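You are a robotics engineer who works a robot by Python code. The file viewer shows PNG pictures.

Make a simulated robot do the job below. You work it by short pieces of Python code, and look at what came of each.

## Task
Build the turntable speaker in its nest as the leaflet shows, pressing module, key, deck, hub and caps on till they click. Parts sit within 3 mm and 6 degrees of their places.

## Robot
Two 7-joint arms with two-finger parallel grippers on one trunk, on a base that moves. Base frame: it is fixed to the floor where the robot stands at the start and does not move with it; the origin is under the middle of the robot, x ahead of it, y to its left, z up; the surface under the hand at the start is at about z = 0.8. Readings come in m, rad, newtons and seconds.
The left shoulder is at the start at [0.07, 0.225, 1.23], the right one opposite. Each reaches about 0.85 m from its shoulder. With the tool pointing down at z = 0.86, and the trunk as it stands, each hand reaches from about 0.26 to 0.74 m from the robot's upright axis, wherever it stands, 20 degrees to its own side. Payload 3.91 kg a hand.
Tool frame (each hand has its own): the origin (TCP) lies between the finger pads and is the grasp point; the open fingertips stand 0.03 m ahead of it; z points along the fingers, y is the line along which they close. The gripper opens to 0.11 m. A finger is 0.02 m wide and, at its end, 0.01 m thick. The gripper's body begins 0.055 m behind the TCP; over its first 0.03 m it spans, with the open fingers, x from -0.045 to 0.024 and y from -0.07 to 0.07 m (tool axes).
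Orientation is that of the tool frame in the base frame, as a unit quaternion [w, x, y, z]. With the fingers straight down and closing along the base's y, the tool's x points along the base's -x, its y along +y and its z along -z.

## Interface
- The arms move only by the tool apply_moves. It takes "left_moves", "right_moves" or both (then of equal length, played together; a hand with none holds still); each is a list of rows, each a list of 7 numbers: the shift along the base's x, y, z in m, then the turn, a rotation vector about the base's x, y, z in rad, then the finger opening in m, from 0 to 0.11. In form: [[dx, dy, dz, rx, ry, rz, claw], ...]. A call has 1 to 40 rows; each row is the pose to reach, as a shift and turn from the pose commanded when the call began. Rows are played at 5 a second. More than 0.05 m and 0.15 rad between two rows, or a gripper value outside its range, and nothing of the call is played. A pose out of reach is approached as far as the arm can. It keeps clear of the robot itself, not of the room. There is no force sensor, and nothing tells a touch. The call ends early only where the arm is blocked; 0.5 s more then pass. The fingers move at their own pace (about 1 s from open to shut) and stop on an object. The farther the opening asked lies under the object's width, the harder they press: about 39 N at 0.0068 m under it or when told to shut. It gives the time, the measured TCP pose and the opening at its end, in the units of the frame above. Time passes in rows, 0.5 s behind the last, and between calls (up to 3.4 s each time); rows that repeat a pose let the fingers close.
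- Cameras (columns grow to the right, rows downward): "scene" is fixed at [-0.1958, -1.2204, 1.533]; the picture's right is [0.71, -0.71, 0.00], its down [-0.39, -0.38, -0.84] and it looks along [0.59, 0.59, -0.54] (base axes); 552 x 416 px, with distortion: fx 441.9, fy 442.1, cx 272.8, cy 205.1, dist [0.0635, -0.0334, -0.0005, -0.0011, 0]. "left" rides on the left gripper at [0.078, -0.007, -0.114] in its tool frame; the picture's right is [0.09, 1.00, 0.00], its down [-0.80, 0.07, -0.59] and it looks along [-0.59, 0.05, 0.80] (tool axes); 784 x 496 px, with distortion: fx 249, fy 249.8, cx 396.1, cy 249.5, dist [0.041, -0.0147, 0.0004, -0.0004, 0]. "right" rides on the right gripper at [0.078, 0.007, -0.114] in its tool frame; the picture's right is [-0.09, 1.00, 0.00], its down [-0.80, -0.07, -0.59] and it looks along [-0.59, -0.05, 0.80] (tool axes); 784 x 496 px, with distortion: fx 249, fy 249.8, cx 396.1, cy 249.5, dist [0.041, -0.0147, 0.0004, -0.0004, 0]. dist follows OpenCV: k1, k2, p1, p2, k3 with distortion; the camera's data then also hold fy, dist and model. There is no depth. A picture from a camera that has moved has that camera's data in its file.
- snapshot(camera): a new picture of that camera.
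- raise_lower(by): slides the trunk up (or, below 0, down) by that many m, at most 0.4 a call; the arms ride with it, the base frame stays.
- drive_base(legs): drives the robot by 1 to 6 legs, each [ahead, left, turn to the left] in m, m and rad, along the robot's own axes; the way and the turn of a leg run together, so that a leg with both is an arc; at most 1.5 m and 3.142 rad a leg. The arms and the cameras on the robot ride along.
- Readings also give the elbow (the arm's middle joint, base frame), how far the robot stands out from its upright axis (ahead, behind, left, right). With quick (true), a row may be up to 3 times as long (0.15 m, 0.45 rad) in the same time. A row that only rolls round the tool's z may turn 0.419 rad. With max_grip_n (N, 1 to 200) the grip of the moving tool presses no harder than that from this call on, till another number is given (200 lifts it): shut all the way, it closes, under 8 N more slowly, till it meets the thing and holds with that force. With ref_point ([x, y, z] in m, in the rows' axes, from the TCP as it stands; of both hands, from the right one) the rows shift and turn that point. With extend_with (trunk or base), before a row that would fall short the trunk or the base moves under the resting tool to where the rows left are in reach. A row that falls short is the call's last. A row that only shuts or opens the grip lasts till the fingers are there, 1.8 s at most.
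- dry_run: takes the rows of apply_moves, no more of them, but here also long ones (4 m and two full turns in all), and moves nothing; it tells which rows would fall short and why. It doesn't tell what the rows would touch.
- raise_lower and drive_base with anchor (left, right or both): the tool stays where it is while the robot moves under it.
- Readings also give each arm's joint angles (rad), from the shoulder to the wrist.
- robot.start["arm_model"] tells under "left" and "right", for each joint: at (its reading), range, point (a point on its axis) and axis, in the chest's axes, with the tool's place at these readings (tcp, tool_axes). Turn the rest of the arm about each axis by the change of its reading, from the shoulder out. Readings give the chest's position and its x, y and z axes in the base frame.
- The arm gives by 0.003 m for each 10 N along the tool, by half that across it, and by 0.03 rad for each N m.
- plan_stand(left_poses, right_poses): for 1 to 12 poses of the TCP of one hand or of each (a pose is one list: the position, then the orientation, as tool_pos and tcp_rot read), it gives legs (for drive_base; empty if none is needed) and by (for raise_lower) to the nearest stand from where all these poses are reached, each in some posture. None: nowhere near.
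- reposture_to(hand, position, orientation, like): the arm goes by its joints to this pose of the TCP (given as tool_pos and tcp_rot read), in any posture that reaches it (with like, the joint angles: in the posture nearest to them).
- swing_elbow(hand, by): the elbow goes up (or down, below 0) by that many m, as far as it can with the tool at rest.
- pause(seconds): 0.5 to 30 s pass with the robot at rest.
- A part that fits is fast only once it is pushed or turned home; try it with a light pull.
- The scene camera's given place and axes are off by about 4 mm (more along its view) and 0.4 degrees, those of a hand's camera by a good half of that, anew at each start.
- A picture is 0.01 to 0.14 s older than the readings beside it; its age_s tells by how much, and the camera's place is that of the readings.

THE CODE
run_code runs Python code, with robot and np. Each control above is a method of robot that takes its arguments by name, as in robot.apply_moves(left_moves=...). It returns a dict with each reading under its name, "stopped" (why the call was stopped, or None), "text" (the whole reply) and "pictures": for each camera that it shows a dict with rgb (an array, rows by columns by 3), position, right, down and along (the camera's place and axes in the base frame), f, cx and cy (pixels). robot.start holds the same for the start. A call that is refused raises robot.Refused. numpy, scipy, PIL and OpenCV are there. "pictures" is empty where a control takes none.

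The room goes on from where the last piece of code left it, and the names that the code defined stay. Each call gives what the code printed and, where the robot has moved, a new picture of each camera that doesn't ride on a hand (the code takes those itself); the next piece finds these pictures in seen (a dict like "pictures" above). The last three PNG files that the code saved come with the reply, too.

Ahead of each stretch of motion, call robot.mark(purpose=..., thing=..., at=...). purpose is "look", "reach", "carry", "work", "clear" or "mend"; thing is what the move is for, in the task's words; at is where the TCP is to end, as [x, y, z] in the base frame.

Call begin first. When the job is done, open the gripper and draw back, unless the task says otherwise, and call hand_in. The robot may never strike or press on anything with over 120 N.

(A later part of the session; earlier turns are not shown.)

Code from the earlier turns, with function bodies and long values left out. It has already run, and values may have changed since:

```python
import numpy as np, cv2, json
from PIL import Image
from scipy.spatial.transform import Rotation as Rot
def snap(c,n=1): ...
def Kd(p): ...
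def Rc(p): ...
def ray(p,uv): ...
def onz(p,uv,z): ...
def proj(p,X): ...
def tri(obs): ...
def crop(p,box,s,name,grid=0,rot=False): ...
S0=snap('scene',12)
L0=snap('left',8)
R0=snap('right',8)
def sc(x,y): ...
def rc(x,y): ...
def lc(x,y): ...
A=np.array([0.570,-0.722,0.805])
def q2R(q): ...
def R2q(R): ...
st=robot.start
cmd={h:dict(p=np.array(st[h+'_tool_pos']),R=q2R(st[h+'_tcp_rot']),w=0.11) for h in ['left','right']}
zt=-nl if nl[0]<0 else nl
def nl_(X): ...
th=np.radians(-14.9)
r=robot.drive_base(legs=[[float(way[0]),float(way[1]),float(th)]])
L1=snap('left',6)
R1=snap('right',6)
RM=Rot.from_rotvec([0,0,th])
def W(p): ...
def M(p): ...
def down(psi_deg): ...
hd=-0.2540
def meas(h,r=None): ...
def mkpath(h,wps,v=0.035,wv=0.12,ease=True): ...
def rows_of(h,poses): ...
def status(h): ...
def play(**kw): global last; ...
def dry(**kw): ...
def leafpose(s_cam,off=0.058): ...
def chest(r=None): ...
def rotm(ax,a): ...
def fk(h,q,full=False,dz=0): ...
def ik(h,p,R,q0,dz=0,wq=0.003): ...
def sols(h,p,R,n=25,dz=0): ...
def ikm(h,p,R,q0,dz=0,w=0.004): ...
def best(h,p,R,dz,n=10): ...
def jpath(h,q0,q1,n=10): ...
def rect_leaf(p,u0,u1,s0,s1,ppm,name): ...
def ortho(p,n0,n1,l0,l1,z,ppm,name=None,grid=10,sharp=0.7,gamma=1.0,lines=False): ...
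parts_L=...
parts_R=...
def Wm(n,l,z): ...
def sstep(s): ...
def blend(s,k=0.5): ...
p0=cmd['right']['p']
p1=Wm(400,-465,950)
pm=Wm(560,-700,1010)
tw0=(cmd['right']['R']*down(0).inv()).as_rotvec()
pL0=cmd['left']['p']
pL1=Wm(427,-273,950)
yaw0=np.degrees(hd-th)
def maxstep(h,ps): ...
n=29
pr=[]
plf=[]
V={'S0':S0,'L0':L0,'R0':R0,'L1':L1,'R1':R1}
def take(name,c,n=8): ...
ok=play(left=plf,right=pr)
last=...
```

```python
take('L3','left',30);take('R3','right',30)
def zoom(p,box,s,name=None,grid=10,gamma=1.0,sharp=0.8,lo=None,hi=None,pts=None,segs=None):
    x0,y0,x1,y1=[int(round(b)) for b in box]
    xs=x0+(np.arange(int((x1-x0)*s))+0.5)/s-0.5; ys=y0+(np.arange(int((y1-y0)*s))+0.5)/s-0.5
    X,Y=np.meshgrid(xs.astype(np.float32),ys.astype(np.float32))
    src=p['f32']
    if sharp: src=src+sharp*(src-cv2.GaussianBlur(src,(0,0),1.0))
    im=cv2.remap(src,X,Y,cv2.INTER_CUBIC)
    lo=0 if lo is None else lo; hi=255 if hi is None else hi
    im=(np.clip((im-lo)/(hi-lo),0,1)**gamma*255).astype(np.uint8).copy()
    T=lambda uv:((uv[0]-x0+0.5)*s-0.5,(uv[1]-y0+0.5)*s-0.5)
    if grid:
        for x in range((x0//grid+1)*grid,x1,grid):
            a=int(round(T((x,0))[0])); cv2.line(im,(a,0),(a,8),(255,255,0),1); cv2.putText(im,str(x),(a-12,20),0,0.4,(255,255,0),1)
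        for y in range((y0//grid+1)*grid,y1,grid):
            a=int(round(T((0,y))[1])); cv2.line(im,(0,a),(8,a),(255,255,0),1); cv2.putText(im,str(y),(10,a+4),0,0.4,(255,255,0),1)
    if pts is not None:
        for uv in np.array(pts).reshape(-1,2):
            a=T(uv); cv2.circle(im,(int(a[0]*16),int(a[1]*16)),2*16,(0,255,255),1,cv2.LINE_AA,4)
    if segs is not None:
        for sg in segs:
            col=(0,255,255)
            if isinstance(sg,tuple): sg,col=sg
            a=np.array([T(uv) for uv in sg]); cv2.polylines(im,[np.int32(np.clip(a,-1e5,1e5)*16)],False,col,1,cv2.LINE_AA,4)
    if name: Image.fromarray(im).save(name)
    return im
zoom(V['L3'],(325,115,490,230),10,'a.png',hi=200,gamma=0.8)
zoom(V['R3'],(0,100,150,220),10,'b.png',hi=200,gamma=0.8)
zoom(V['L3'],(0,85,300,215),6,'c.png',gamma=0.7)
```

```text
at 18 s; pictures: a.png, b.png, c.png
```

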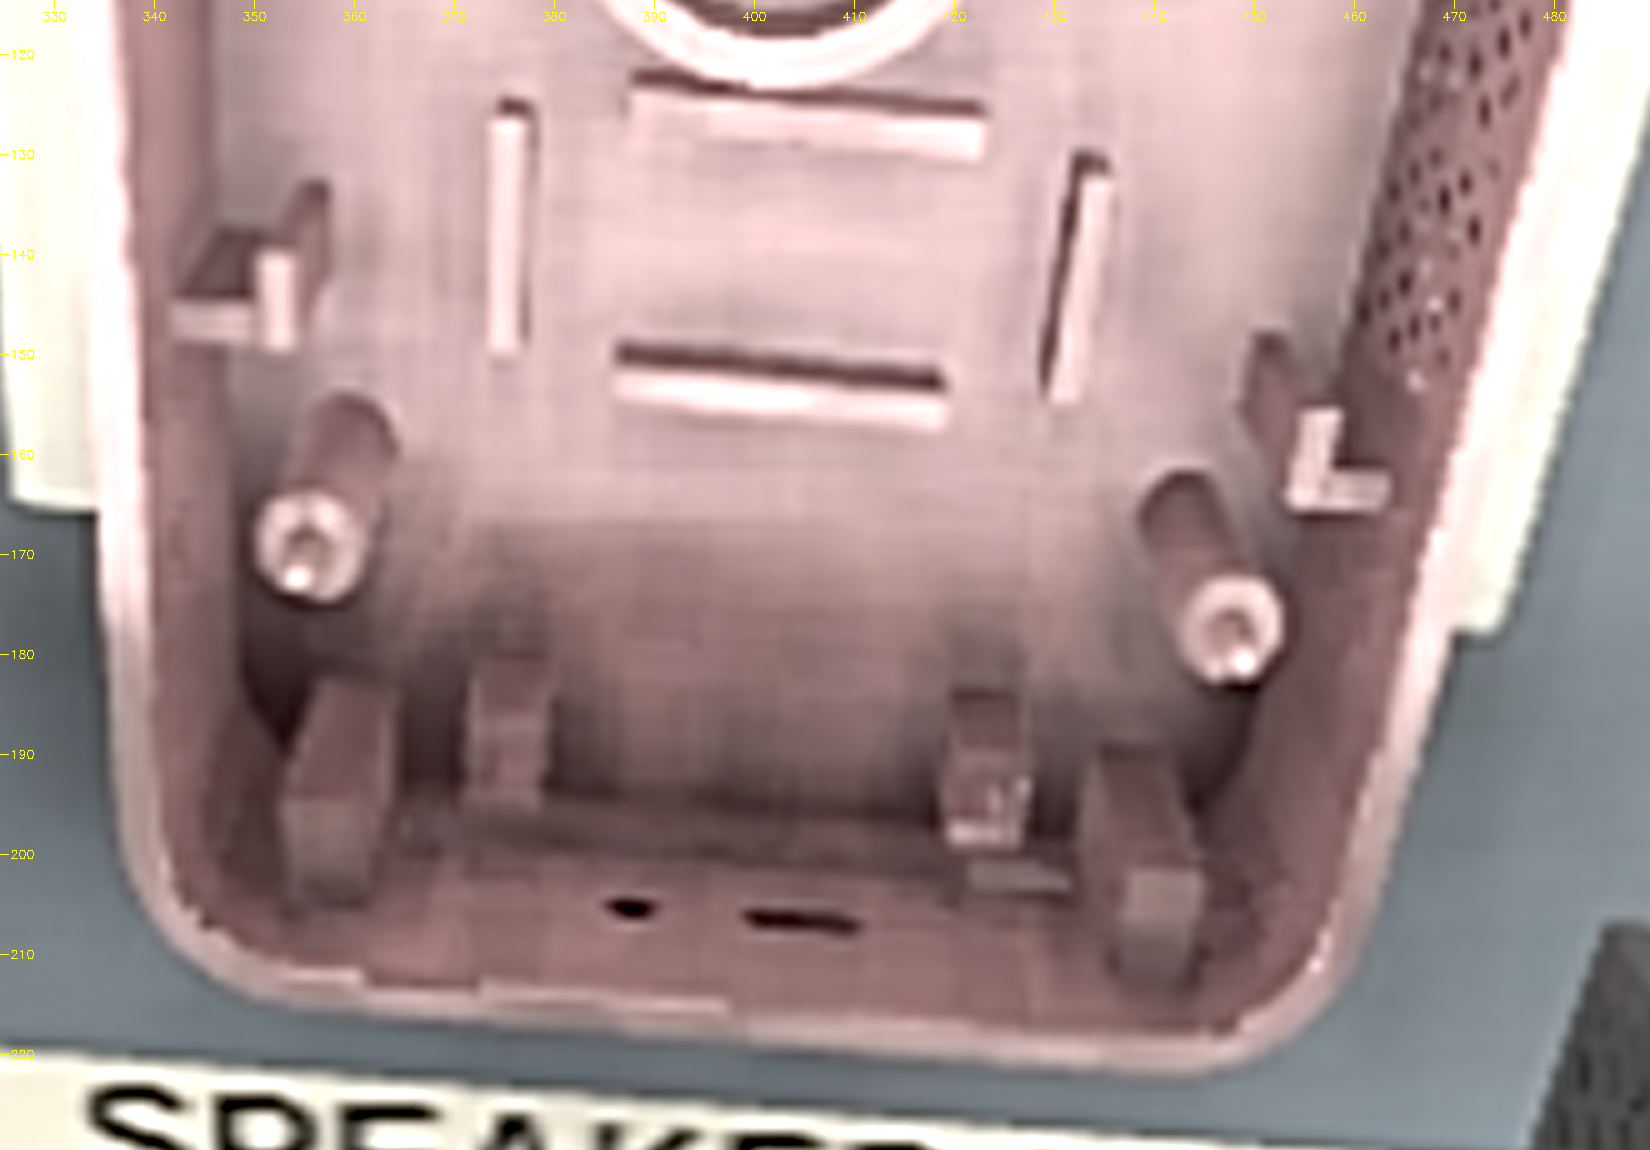

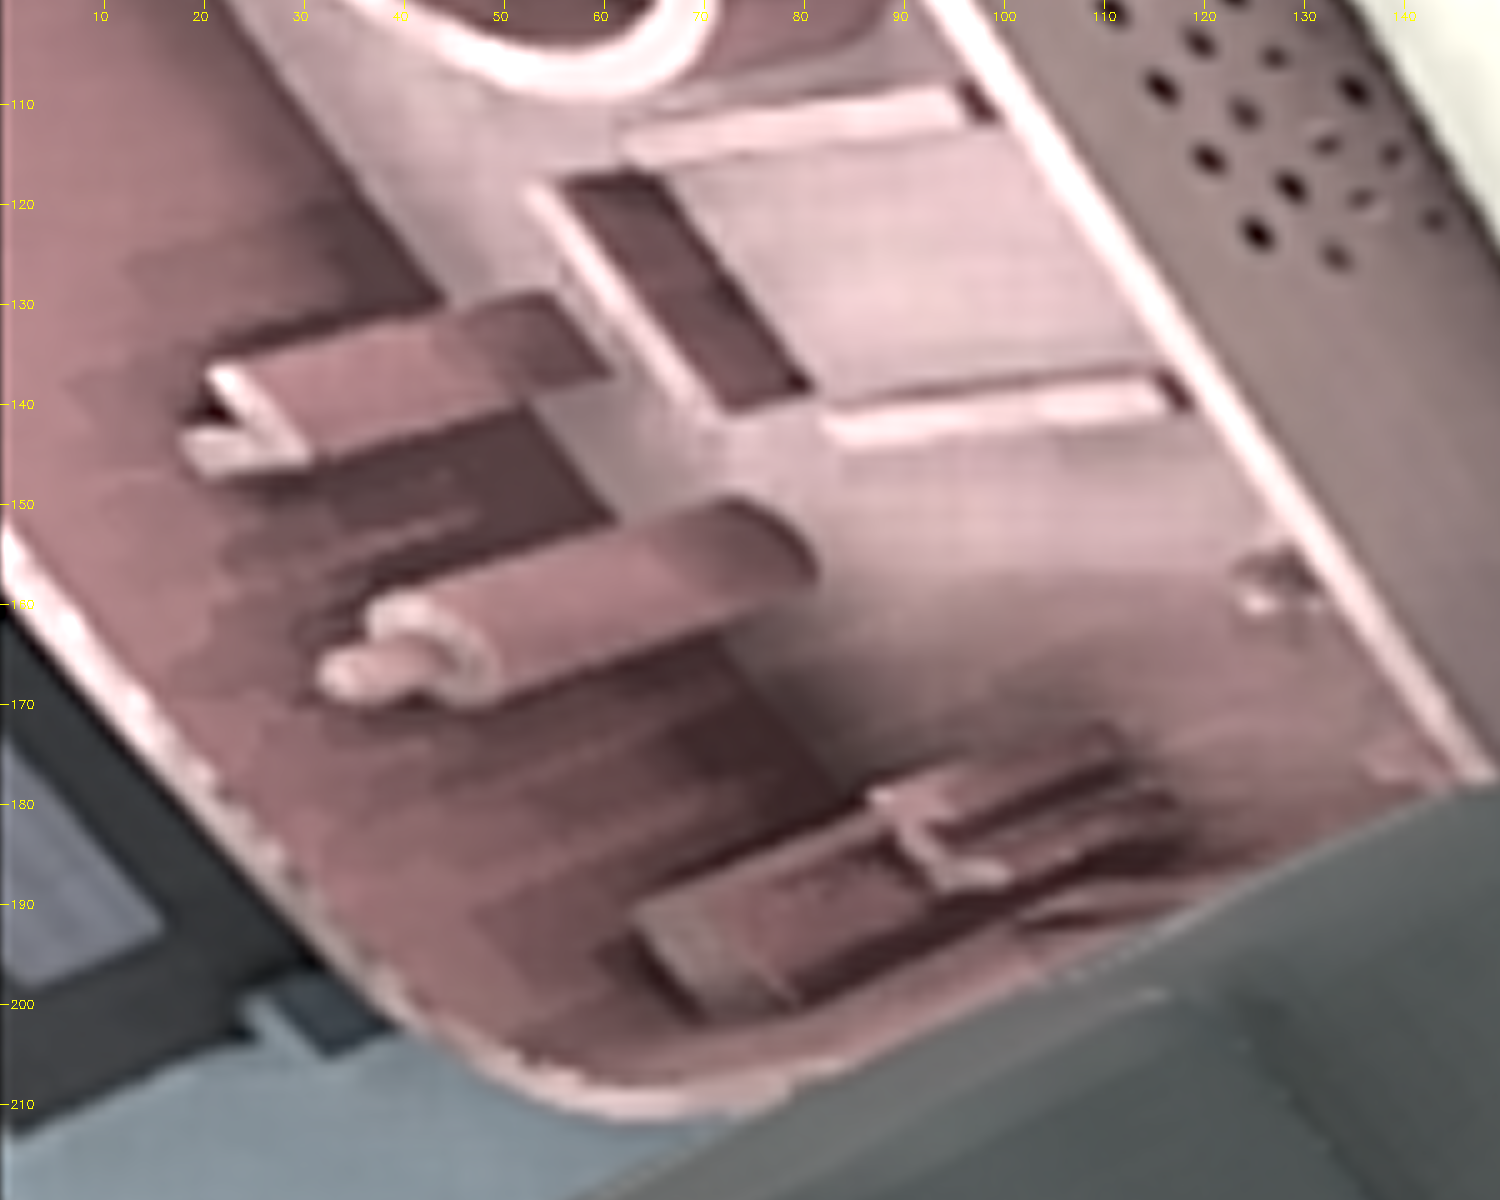

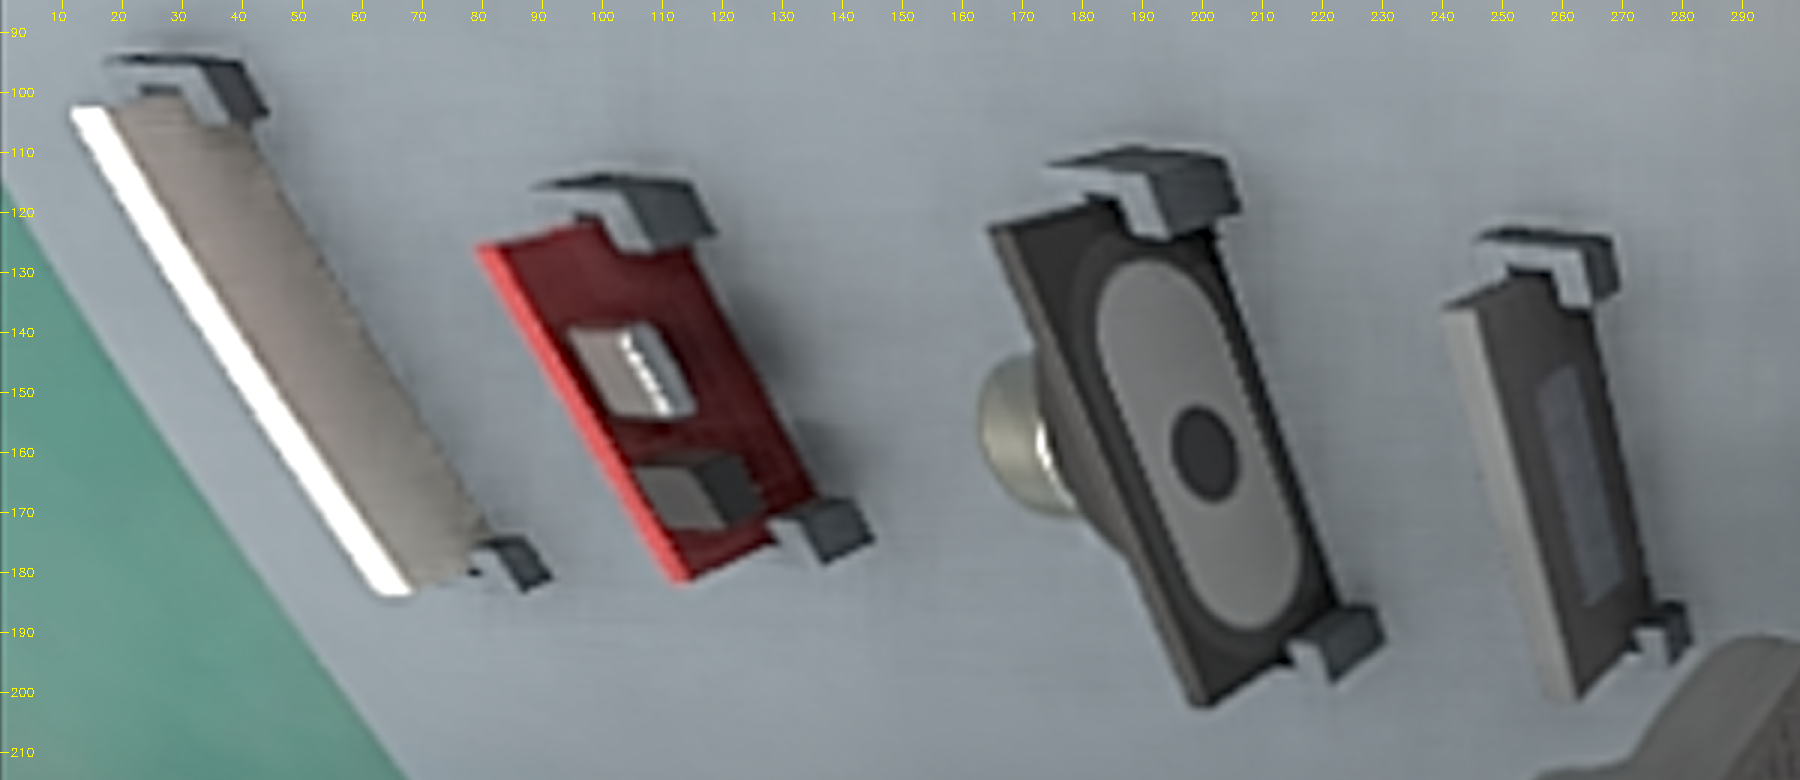

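```python
zoom(V['L3'],(310,0,520,130),8,'a.png',gamma=1.1)
zoom(V['R2'],(60,20,260,215),7,'b.png',hi=230,gamma=0.8)
zoom(V['L2'],(0,0,784,260),2.2,'c.png',grid=20)
```

```text
at 18 s; pictures: a.png, b.png, c.png
```

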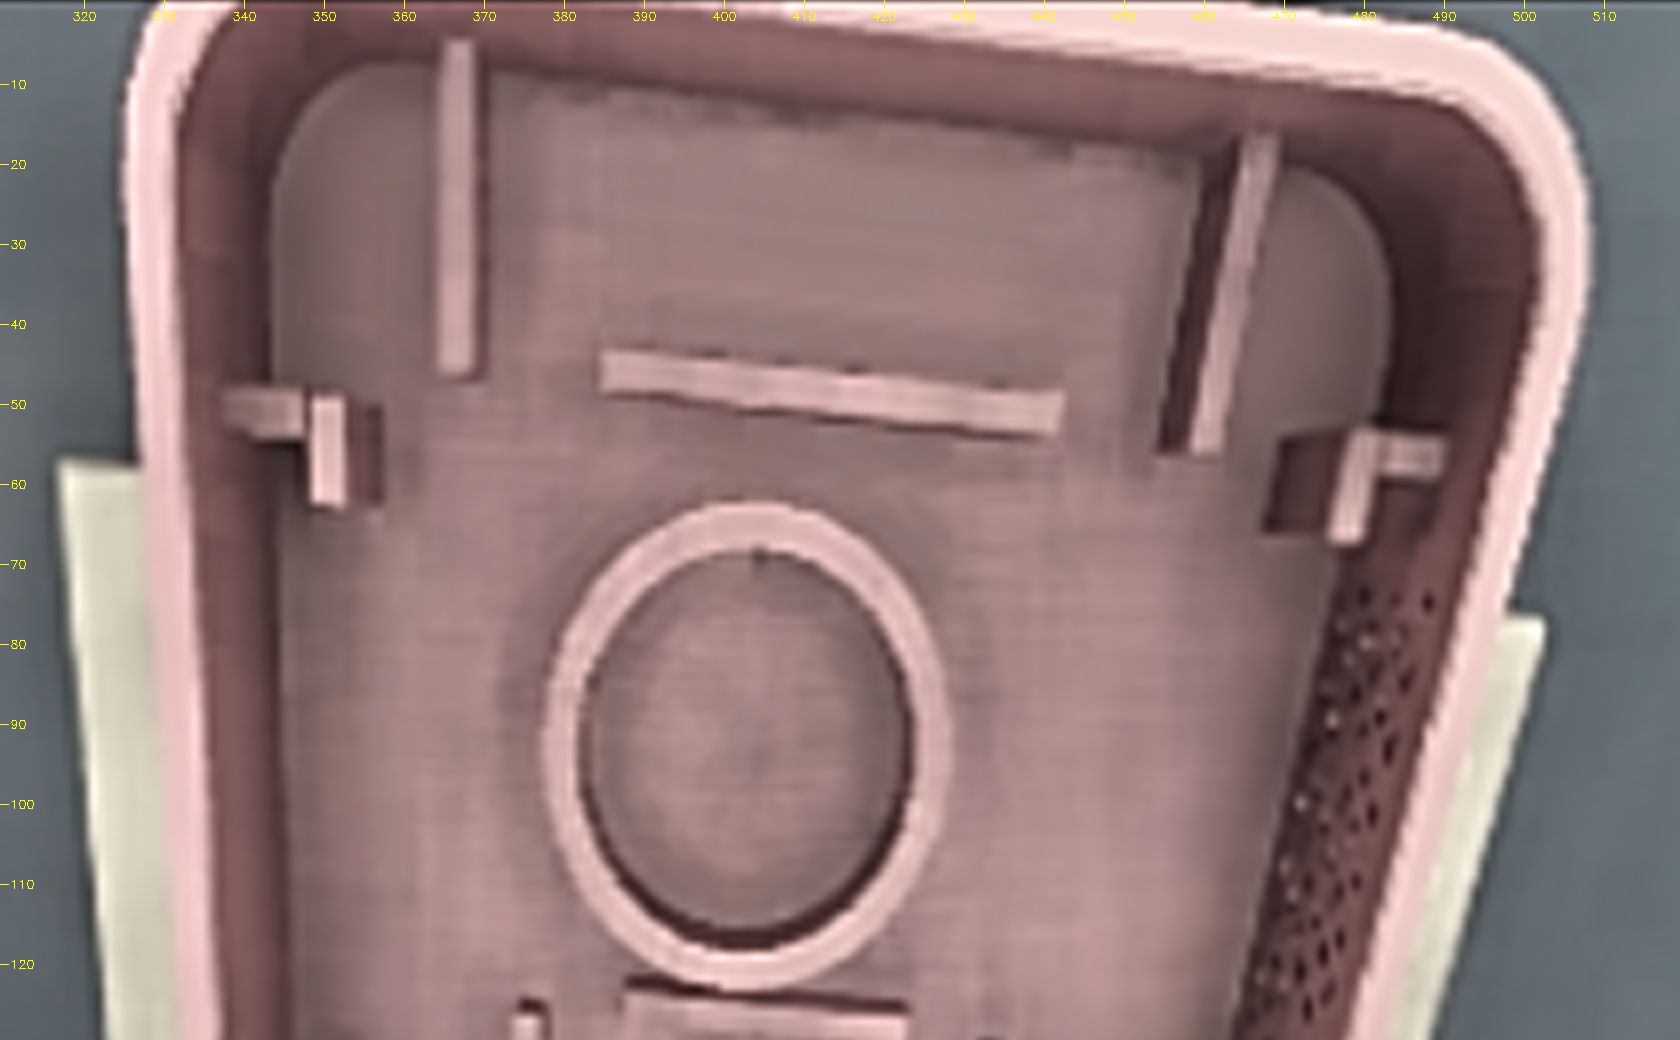

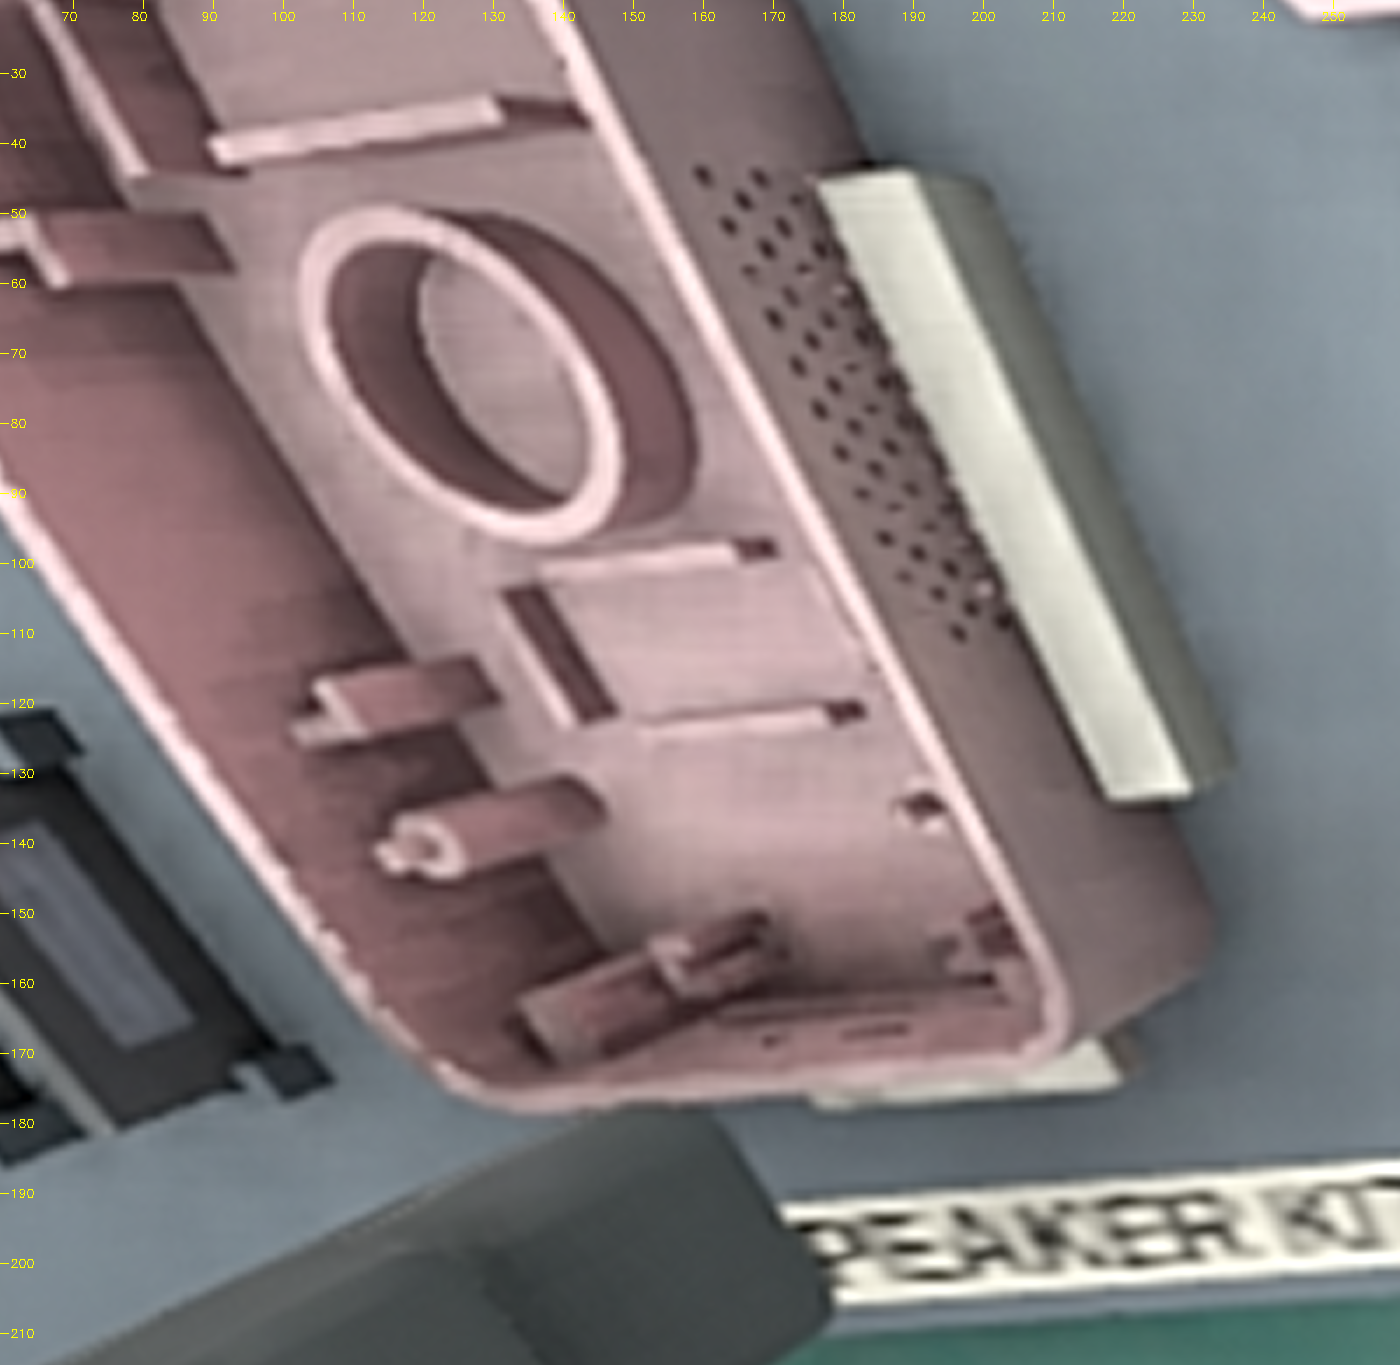

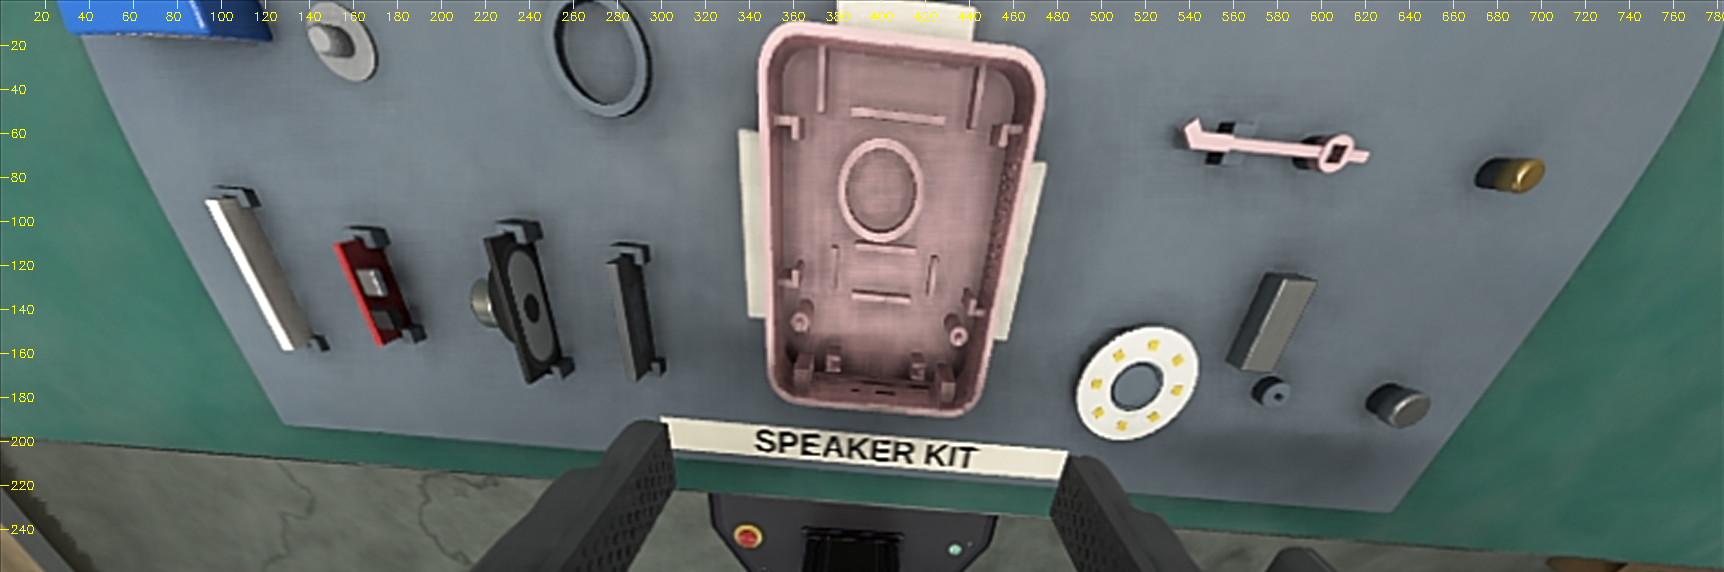

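```python
def zz(x0,y0,s): return lambda x,y:(x0+(x+0.5)/s-0.5,y0+(y+0.5)/s-0.5)
a1=zz(325,115,10);a2=zz(310,0,8);c1=zz(0,85,6);b1=zz(0,100,10);b2=zz(60,20,7);c2=zz(0,0,2.2)
PT={
'pegL':{'L3':a1(297,576),'R3':b1(345,675),'R2':b2(390,853)},
'postLtop':{'L3':a1(310,545),'R3':b1(432,650),'R2':b2(430,847)},
'pegR':{'L3':a1(1245,662),'R3':b1(1255,600),'R2':b2(903,808)},
'radN_far':{'L3':a1(277,252),'R3':b1(222,366),'R2':b2(320,680)},
'radN_near':{'L3':a1(277,350),'R3':b1(300,463),'R2':b2(360,735)},
'radF_near':{'L3':a2(330,506),'R2':b2(62,288)},
'wtL_far':{'L3':a1(512,117),'R3':b1(537,184),'R2':b2(493,593)},
'wtL_near':{'L3':a1(506,354),'R3':b1(715,417),'R2':b2(568,728)},
'wtN_l':{'L3':a1(614,386),'R3':b1(828,430),'R2':b2(638,730)},
'wtN_r':{'L3':a1(945,413),'R3':b1(1165,392),'R2':b2(828,714)},
'wtF_r':{'L3':a1(985,140),'R3':b1(955,107),'R2':b2(736,550)},
'batF_l':{'L3':a2(600,371),'R2':b2(215,151)},
'batF_r':{'L3':a2(1063,414),'R2':b2(500,109)},
'batL_n':{'L3':a2(457,376),'R2':b2(135,177)},
'ring':{'L3':a2(747,746),'R2':b2(462,374)},
'nestR_fr':{'L3':a2(1546,620),'R2':b2(912,170),'L2':c2(1047,163)},
'nestR_nr':{'L3':a1(1495,634),'R2':b2(1191,793),'L2':c2(1006,341)},
'blkL':{'L3':a1(330,843),'R3':b1(712,955),'R2':b2(560,1028)},
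'portL':{'L3':a1(505,765),'R3':b1(925,835),'R2':b2(678,965)},
'jack':{'L3':a1(631,908),'R2':b2(771,1040)},
'usb':{'L3':a1(803,921),'R2':b2(875,1032)},
'bar_far':{'L3':c1(85,106),'L2':c2(212,200),'L0':(1318/4,287/4)},
'bar_near':{'L3':c1(395,595),'L2':c2(289,349),'L0':(1292/4,451/4)},
}
PT['bar_far']['L0'],PT['bar_near']['L0']=PT['bar_near']['L0'],PT['bar_far']['L0']
for k,o in PT.items():
    X,res=tri([(V[v],uv) for v,uv in o.items()]); print(k,np.round(M(X)*1000,1),[x.tolist() for x in res])
for v in V: print(v,np.round(M(V[v]['position'])*1000,1))
for v in ('L2','L3','R2','R3'):
    p=V[v]; Rt=p['tR'].as_matrix(); print(v,np.round(Rt.T@(p['position']-p['tp'])*1000,2),np.round(Rot.from_matrix(Rt.T@Rc(p)).as_rotvec(),4))
```

```text
pegL [ 445.1 -240.5  846. ] [[-0.36, 1.83], [-1.16, -1.71], [0.53, -0.13]]
postLtop [ 445.  -240.5  840.9] [[-0.5, 2.47], [-1.16, -1.76], [0.41, -0.65]]
pegR [ 444.8 -302.6  846.7] [[-0.58, 2.13], [-1.52, -2.82], [0.59, 0.35]]
radN_far [ 462.4 -238.5  838.5] [[-0.45, 2.56], [-1.6, -2.09], [0.57, -0.36]]
radN_near [ 456.5 -238.3  838.2] [[-0.4, 2.43], [-1.4, -2.19], [0.46, -0.21]]
radF_near [ 500.5 -239.1  839.6] [[-0.24, 3.15], [-1.1, -2.22]]
wtL_far [ 468.6 -252.1  825.5] [[-0.51, 2.95], [-1.21, -2.06], [0.01, -0.79]]
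wtL_near [ 454.1 -252.1  826. ] [[-0.59, 2.33], [-1.88, -1.58], [0.89, -0.69]]
wtN_l [ 452.9 -259.8  826. ] [[-0.43, 2.06], [-1.3, -2.03], [0.43, -0.13]]
wtN_r [ 452.8 -283.   825.2] [[-0.53, 2.03], [-1.11, -1.82], [0.31, -0.33]]
wtF_r [ 470.  -283.2  825.9] [[-0.64, 2.75], [-1.2, -2.56], [-0.02, -0.34]]
batF_l [ 509.5 -256.1  831.7] [[-0.26, 2.11], [-0.77, -1.51]]
batF_r [ 509.7 -287.4  831.1] [[-0.6, 2.57], [-0.94, -1.97]]
batL_n [ 508.5 -246.7  832.4] [[-0.19, 2.03], [-0.73, -1.42]]
ring [ 489.2 -268.   830.8] [[-0.45, 2.28], [-0.76, -1.83]]
nestR_fr [ 501.8 -324.7  828.6] [[-0.36, 1.04], [-0.89, -2.44], [-0.48, 1.38]]
nestR_nr [ 442.5 -324.6  828.7] [[-0.27, 0.78], [-0.29, -1.61], [-0.24, 0.8]]
blkL [ 423.6 -241.5  841. ] [[-0.61, 2.42], [-1.24, -1.52], [0.76, -0.82]]
portL [ 427.8 -253.5  833.4] [[-0.41, 1.68], [-0.84, -1.21], [0.43, -0.47]]
jack [ 419.7 -263.4  838. ] [[-0.41, 1.39], [-0.02, -1.22]]
usb [ 419.4 -276.3  837.1] [[-0.4, 1.3], [-0.03, -1.16]]
bar_far [464.5 -28.5 827.1] [[1.7, 1.92], [1.57, 1.56], [0.15, 1.7]]
bar_near [410.1 -27.8 826.6] [[2.2, 1.68], [1.89, 2.24], [0.48, 3.0]]
S0 [  124.6 -1229.7  1533. ]
L0 [ 363.    58.  1277.3]
R0 [ 410.2 -389.8 1191.1]
L1 [ 363.3 -309.8 1276.2]
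R1 [ 295.2 -756.7 1190.9]
L2 [ 505.5 -264.8 1064.1]
R2 [ 478.9 -472.6 1065.1]
L3 [ 504.7 -263.7 1005.2]
R3 [ 477.6 -471.5 1004.2]
L2 [  78.34   -5.98 -114.43] [-0.5108 -0.4703  1.4295]
L3 [  78.12   -5.78 -113.98] [-0.5125 -0.4713  1.4298]
R2 [  77.86    5.23 -113.54] [-0.48   -0.5253  1.5954]
R3 [  75.85    4.95 -113.98] [-0.4806 -0.5265  1.5951]
at 18 s; pictures: none, as the robot has not moved
```

```python
ims=[]
for v,bx in (('L2',[(250,180,330,280),(465,195,545,295)]),('R2',[(250,195,330,295),(465,180,545,280)])):
    ims.append(np.hstack([zoom(V[v],b,8,hi=150,gamma=0.7) for b in bx]))
Image.fromarray(ims[0]).save('a.png');Image.fromarray(ims[1]).save('b.png')
Image.fromarray(np.hstack([zoom(V['R3'],(0,165,200,345),4,hi=170,gamma=0.8),zoom(V['L3'],(560,235,784,415),4,hi=170,gamma=0.8)])).save('c.png')
```

```text
at 18 s; pictures: a.png, b.png, c.png
```

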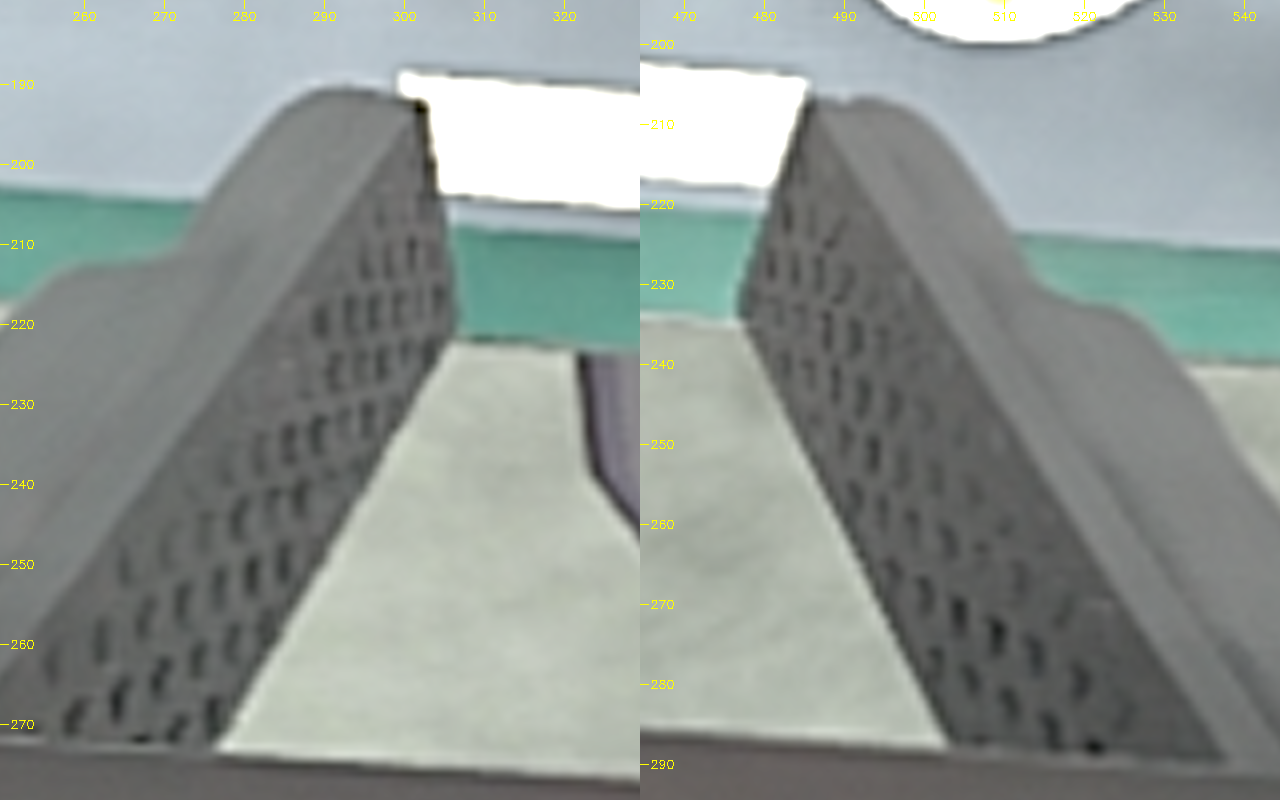

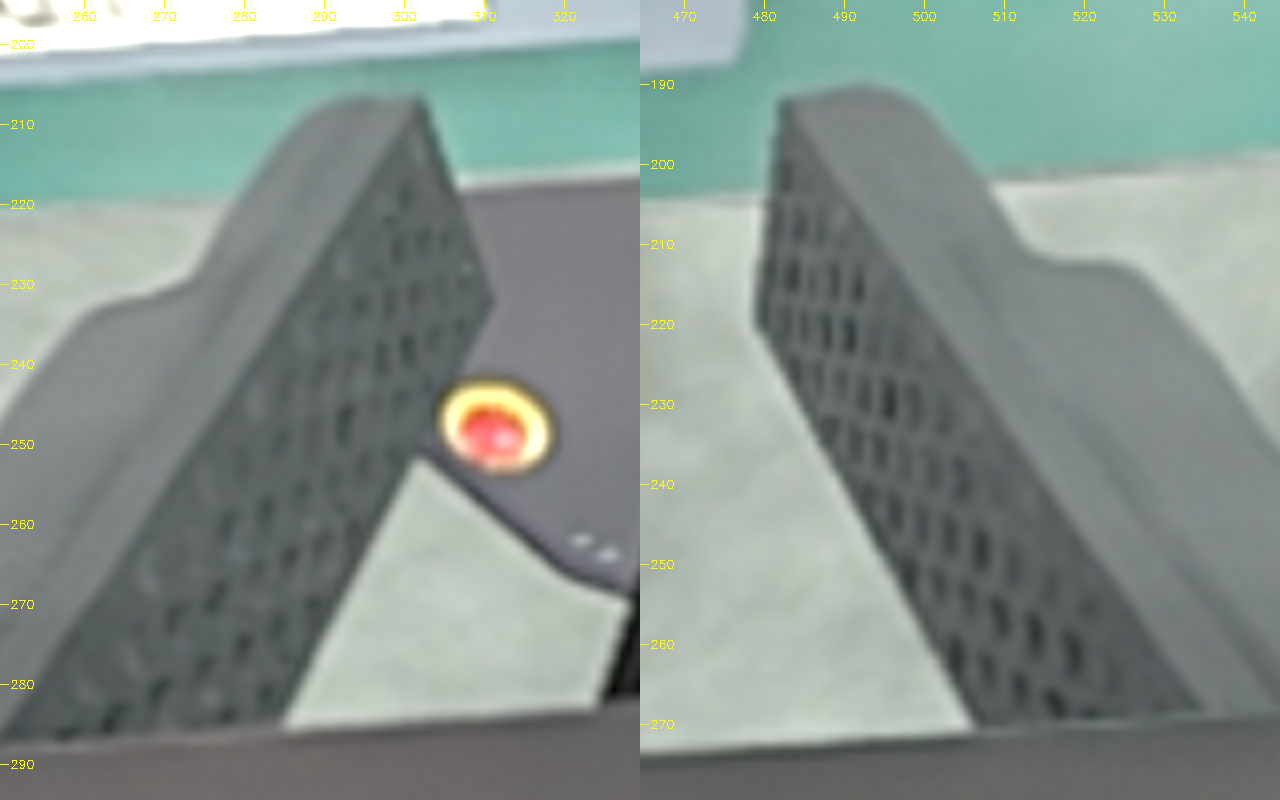

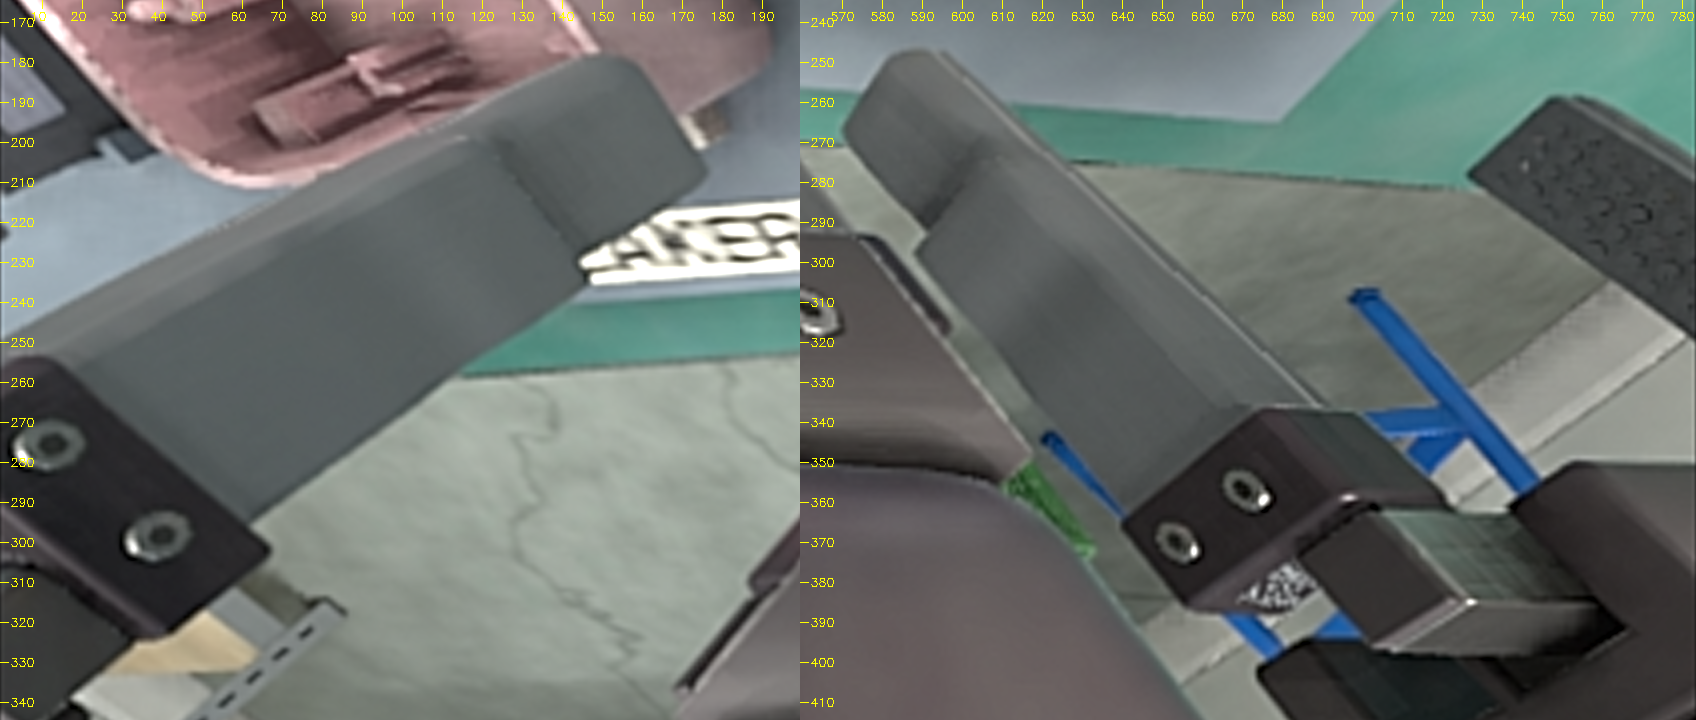

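```python
RMm=RM.as_matrix()
NOM={'left':np.array([78,-7,-114.]),'right':np.array([78,7,-114.])}
NOMR={}
for h,vs in (('left',('L2','L3')),('right',('R2','R3'))):
    NOMR[h]=Rot.from_matrix([V[v]['tR'].as_matrix().T@Rc(V[v]) for v in vs]).mean()
for v,h,rr in (('L0','left',st),('R0','right',st),('L1','left',r),('R1','right',r)):
    pass
V['L0'].update(cam='left',tp=np.array(st['left_tool_pos']),tR=q2R(st['left_tcp_rot']),w=0.11)
V['R0'].update(cam='right',tp=np.array(st['right_tool_pos']),tR=q2R(st['right_tcp_rot']),w=0.1102)
V['L1'].update(cam='left',tp=np.array([0.3473,-0.4064,1.1622]),tR=q2R([0,0.127,0.992,0.001]),w=0.11)
V['R1'].update(cam='right',tp=np.array([0.1646,-0.8315,1.0754]),tR=q2R([-0.001,0.127,0.992,0.002]),w=0.1102)
V['S0']['cam']='scene'
for v in ('L0','L1','L2','L3','R0','R1','R2','R3'):
    p=V[v]; Rt=p['tR'].as_matrix(); print(v,np.round(Rt.T@(p['position']-p['tp'])*1000,2),np.round(Rot.from_matrix(Rt.T@Rc(p)).as_rotvec(),4))
for h,vs in (('left',('L0','L1','L2','L3')),('right',('R0','R1','R2','R3'))):
    NOMR[h]=Rot.from_matrix([V[v]['tR'].as_matrix().T@Rc(V[v]) for v in vs]).mean(); print(NOMR[h].as_matrix().T)
# LED squares
def yellow(v):
    p=V[v]; c=proj(p,Wm(423,-390,822)); f=p['f32']; m=np.clip((f[...,0]+f[...,1])/2-f[...,2]-15,0,None)
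    out={}
    for k in range(8):
        a=k*np.pi/4; uv=proj(p,Wm(423+17.5*np.cos(a),-390+17.5*np.sin(a),822))
        out[k]=uv
    return m,out
ims=[]
for v in ('L1','R0','R1','L2','L3','R2','R3'):
    m,o=yellow(v); c=np.mean(list(o.values()),0); ims.append(zoom(V[v],(int(c[0])-45,int(c[1])-45,int(c[0])+45,int(c[1])+45),4,pts=list(o.values())))
ims.append(ims[0]*0)
Image.fromarray(np.vstack([np.hstack(ims[:4]),np.hstack(ims[4:])])).save('a.png')
```

```text
L0 [  76.19   -6.65 -115.4 ] [-0.514  -0.4695  1.4273]
L1 [  76.91   -5.73 -113.99] [-0.5124 -0.4707  1.4298]
L2 [  78.34   -5.98 -114.43] [-0.5108 -0.4703  1.4295]
L3 [  78.12   -5.78 -113.98] [-0.5125 -0.4713  1.4298]
R0 [  77.1    6.  -114.5] [-0.4805 -0.5245  1.5983]
R1 [  77.93    5.33 -115.29] [-0.4812 -0.5267  1.5964]
R2 [  77.86    5.23 -113.54] [-0.48   -0.5253  1.5954]
R3 [  75.85    4.95 -113.98] [-0.4806 -0.5265  1.5951]
[[ 8.72588430e-02  9.96185436e-01  6.86115317e-04]
 [-8.01764858e-01  7.06377013e-02 -5.93450443e-01]
 [-5.91235154e-01  5.12336958e-02  8.04870239e-01]]
[[-8.73888299e-02  9.96173992e-01  7.54771933e-04]
 [-8.01628644e-01 -6.98725953e-02 -5.93724968e-01]
 [-5.91400634e-01 -5.24899770e-02  8.04667691e-01]]
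at 18 s; pictures: a.png
```

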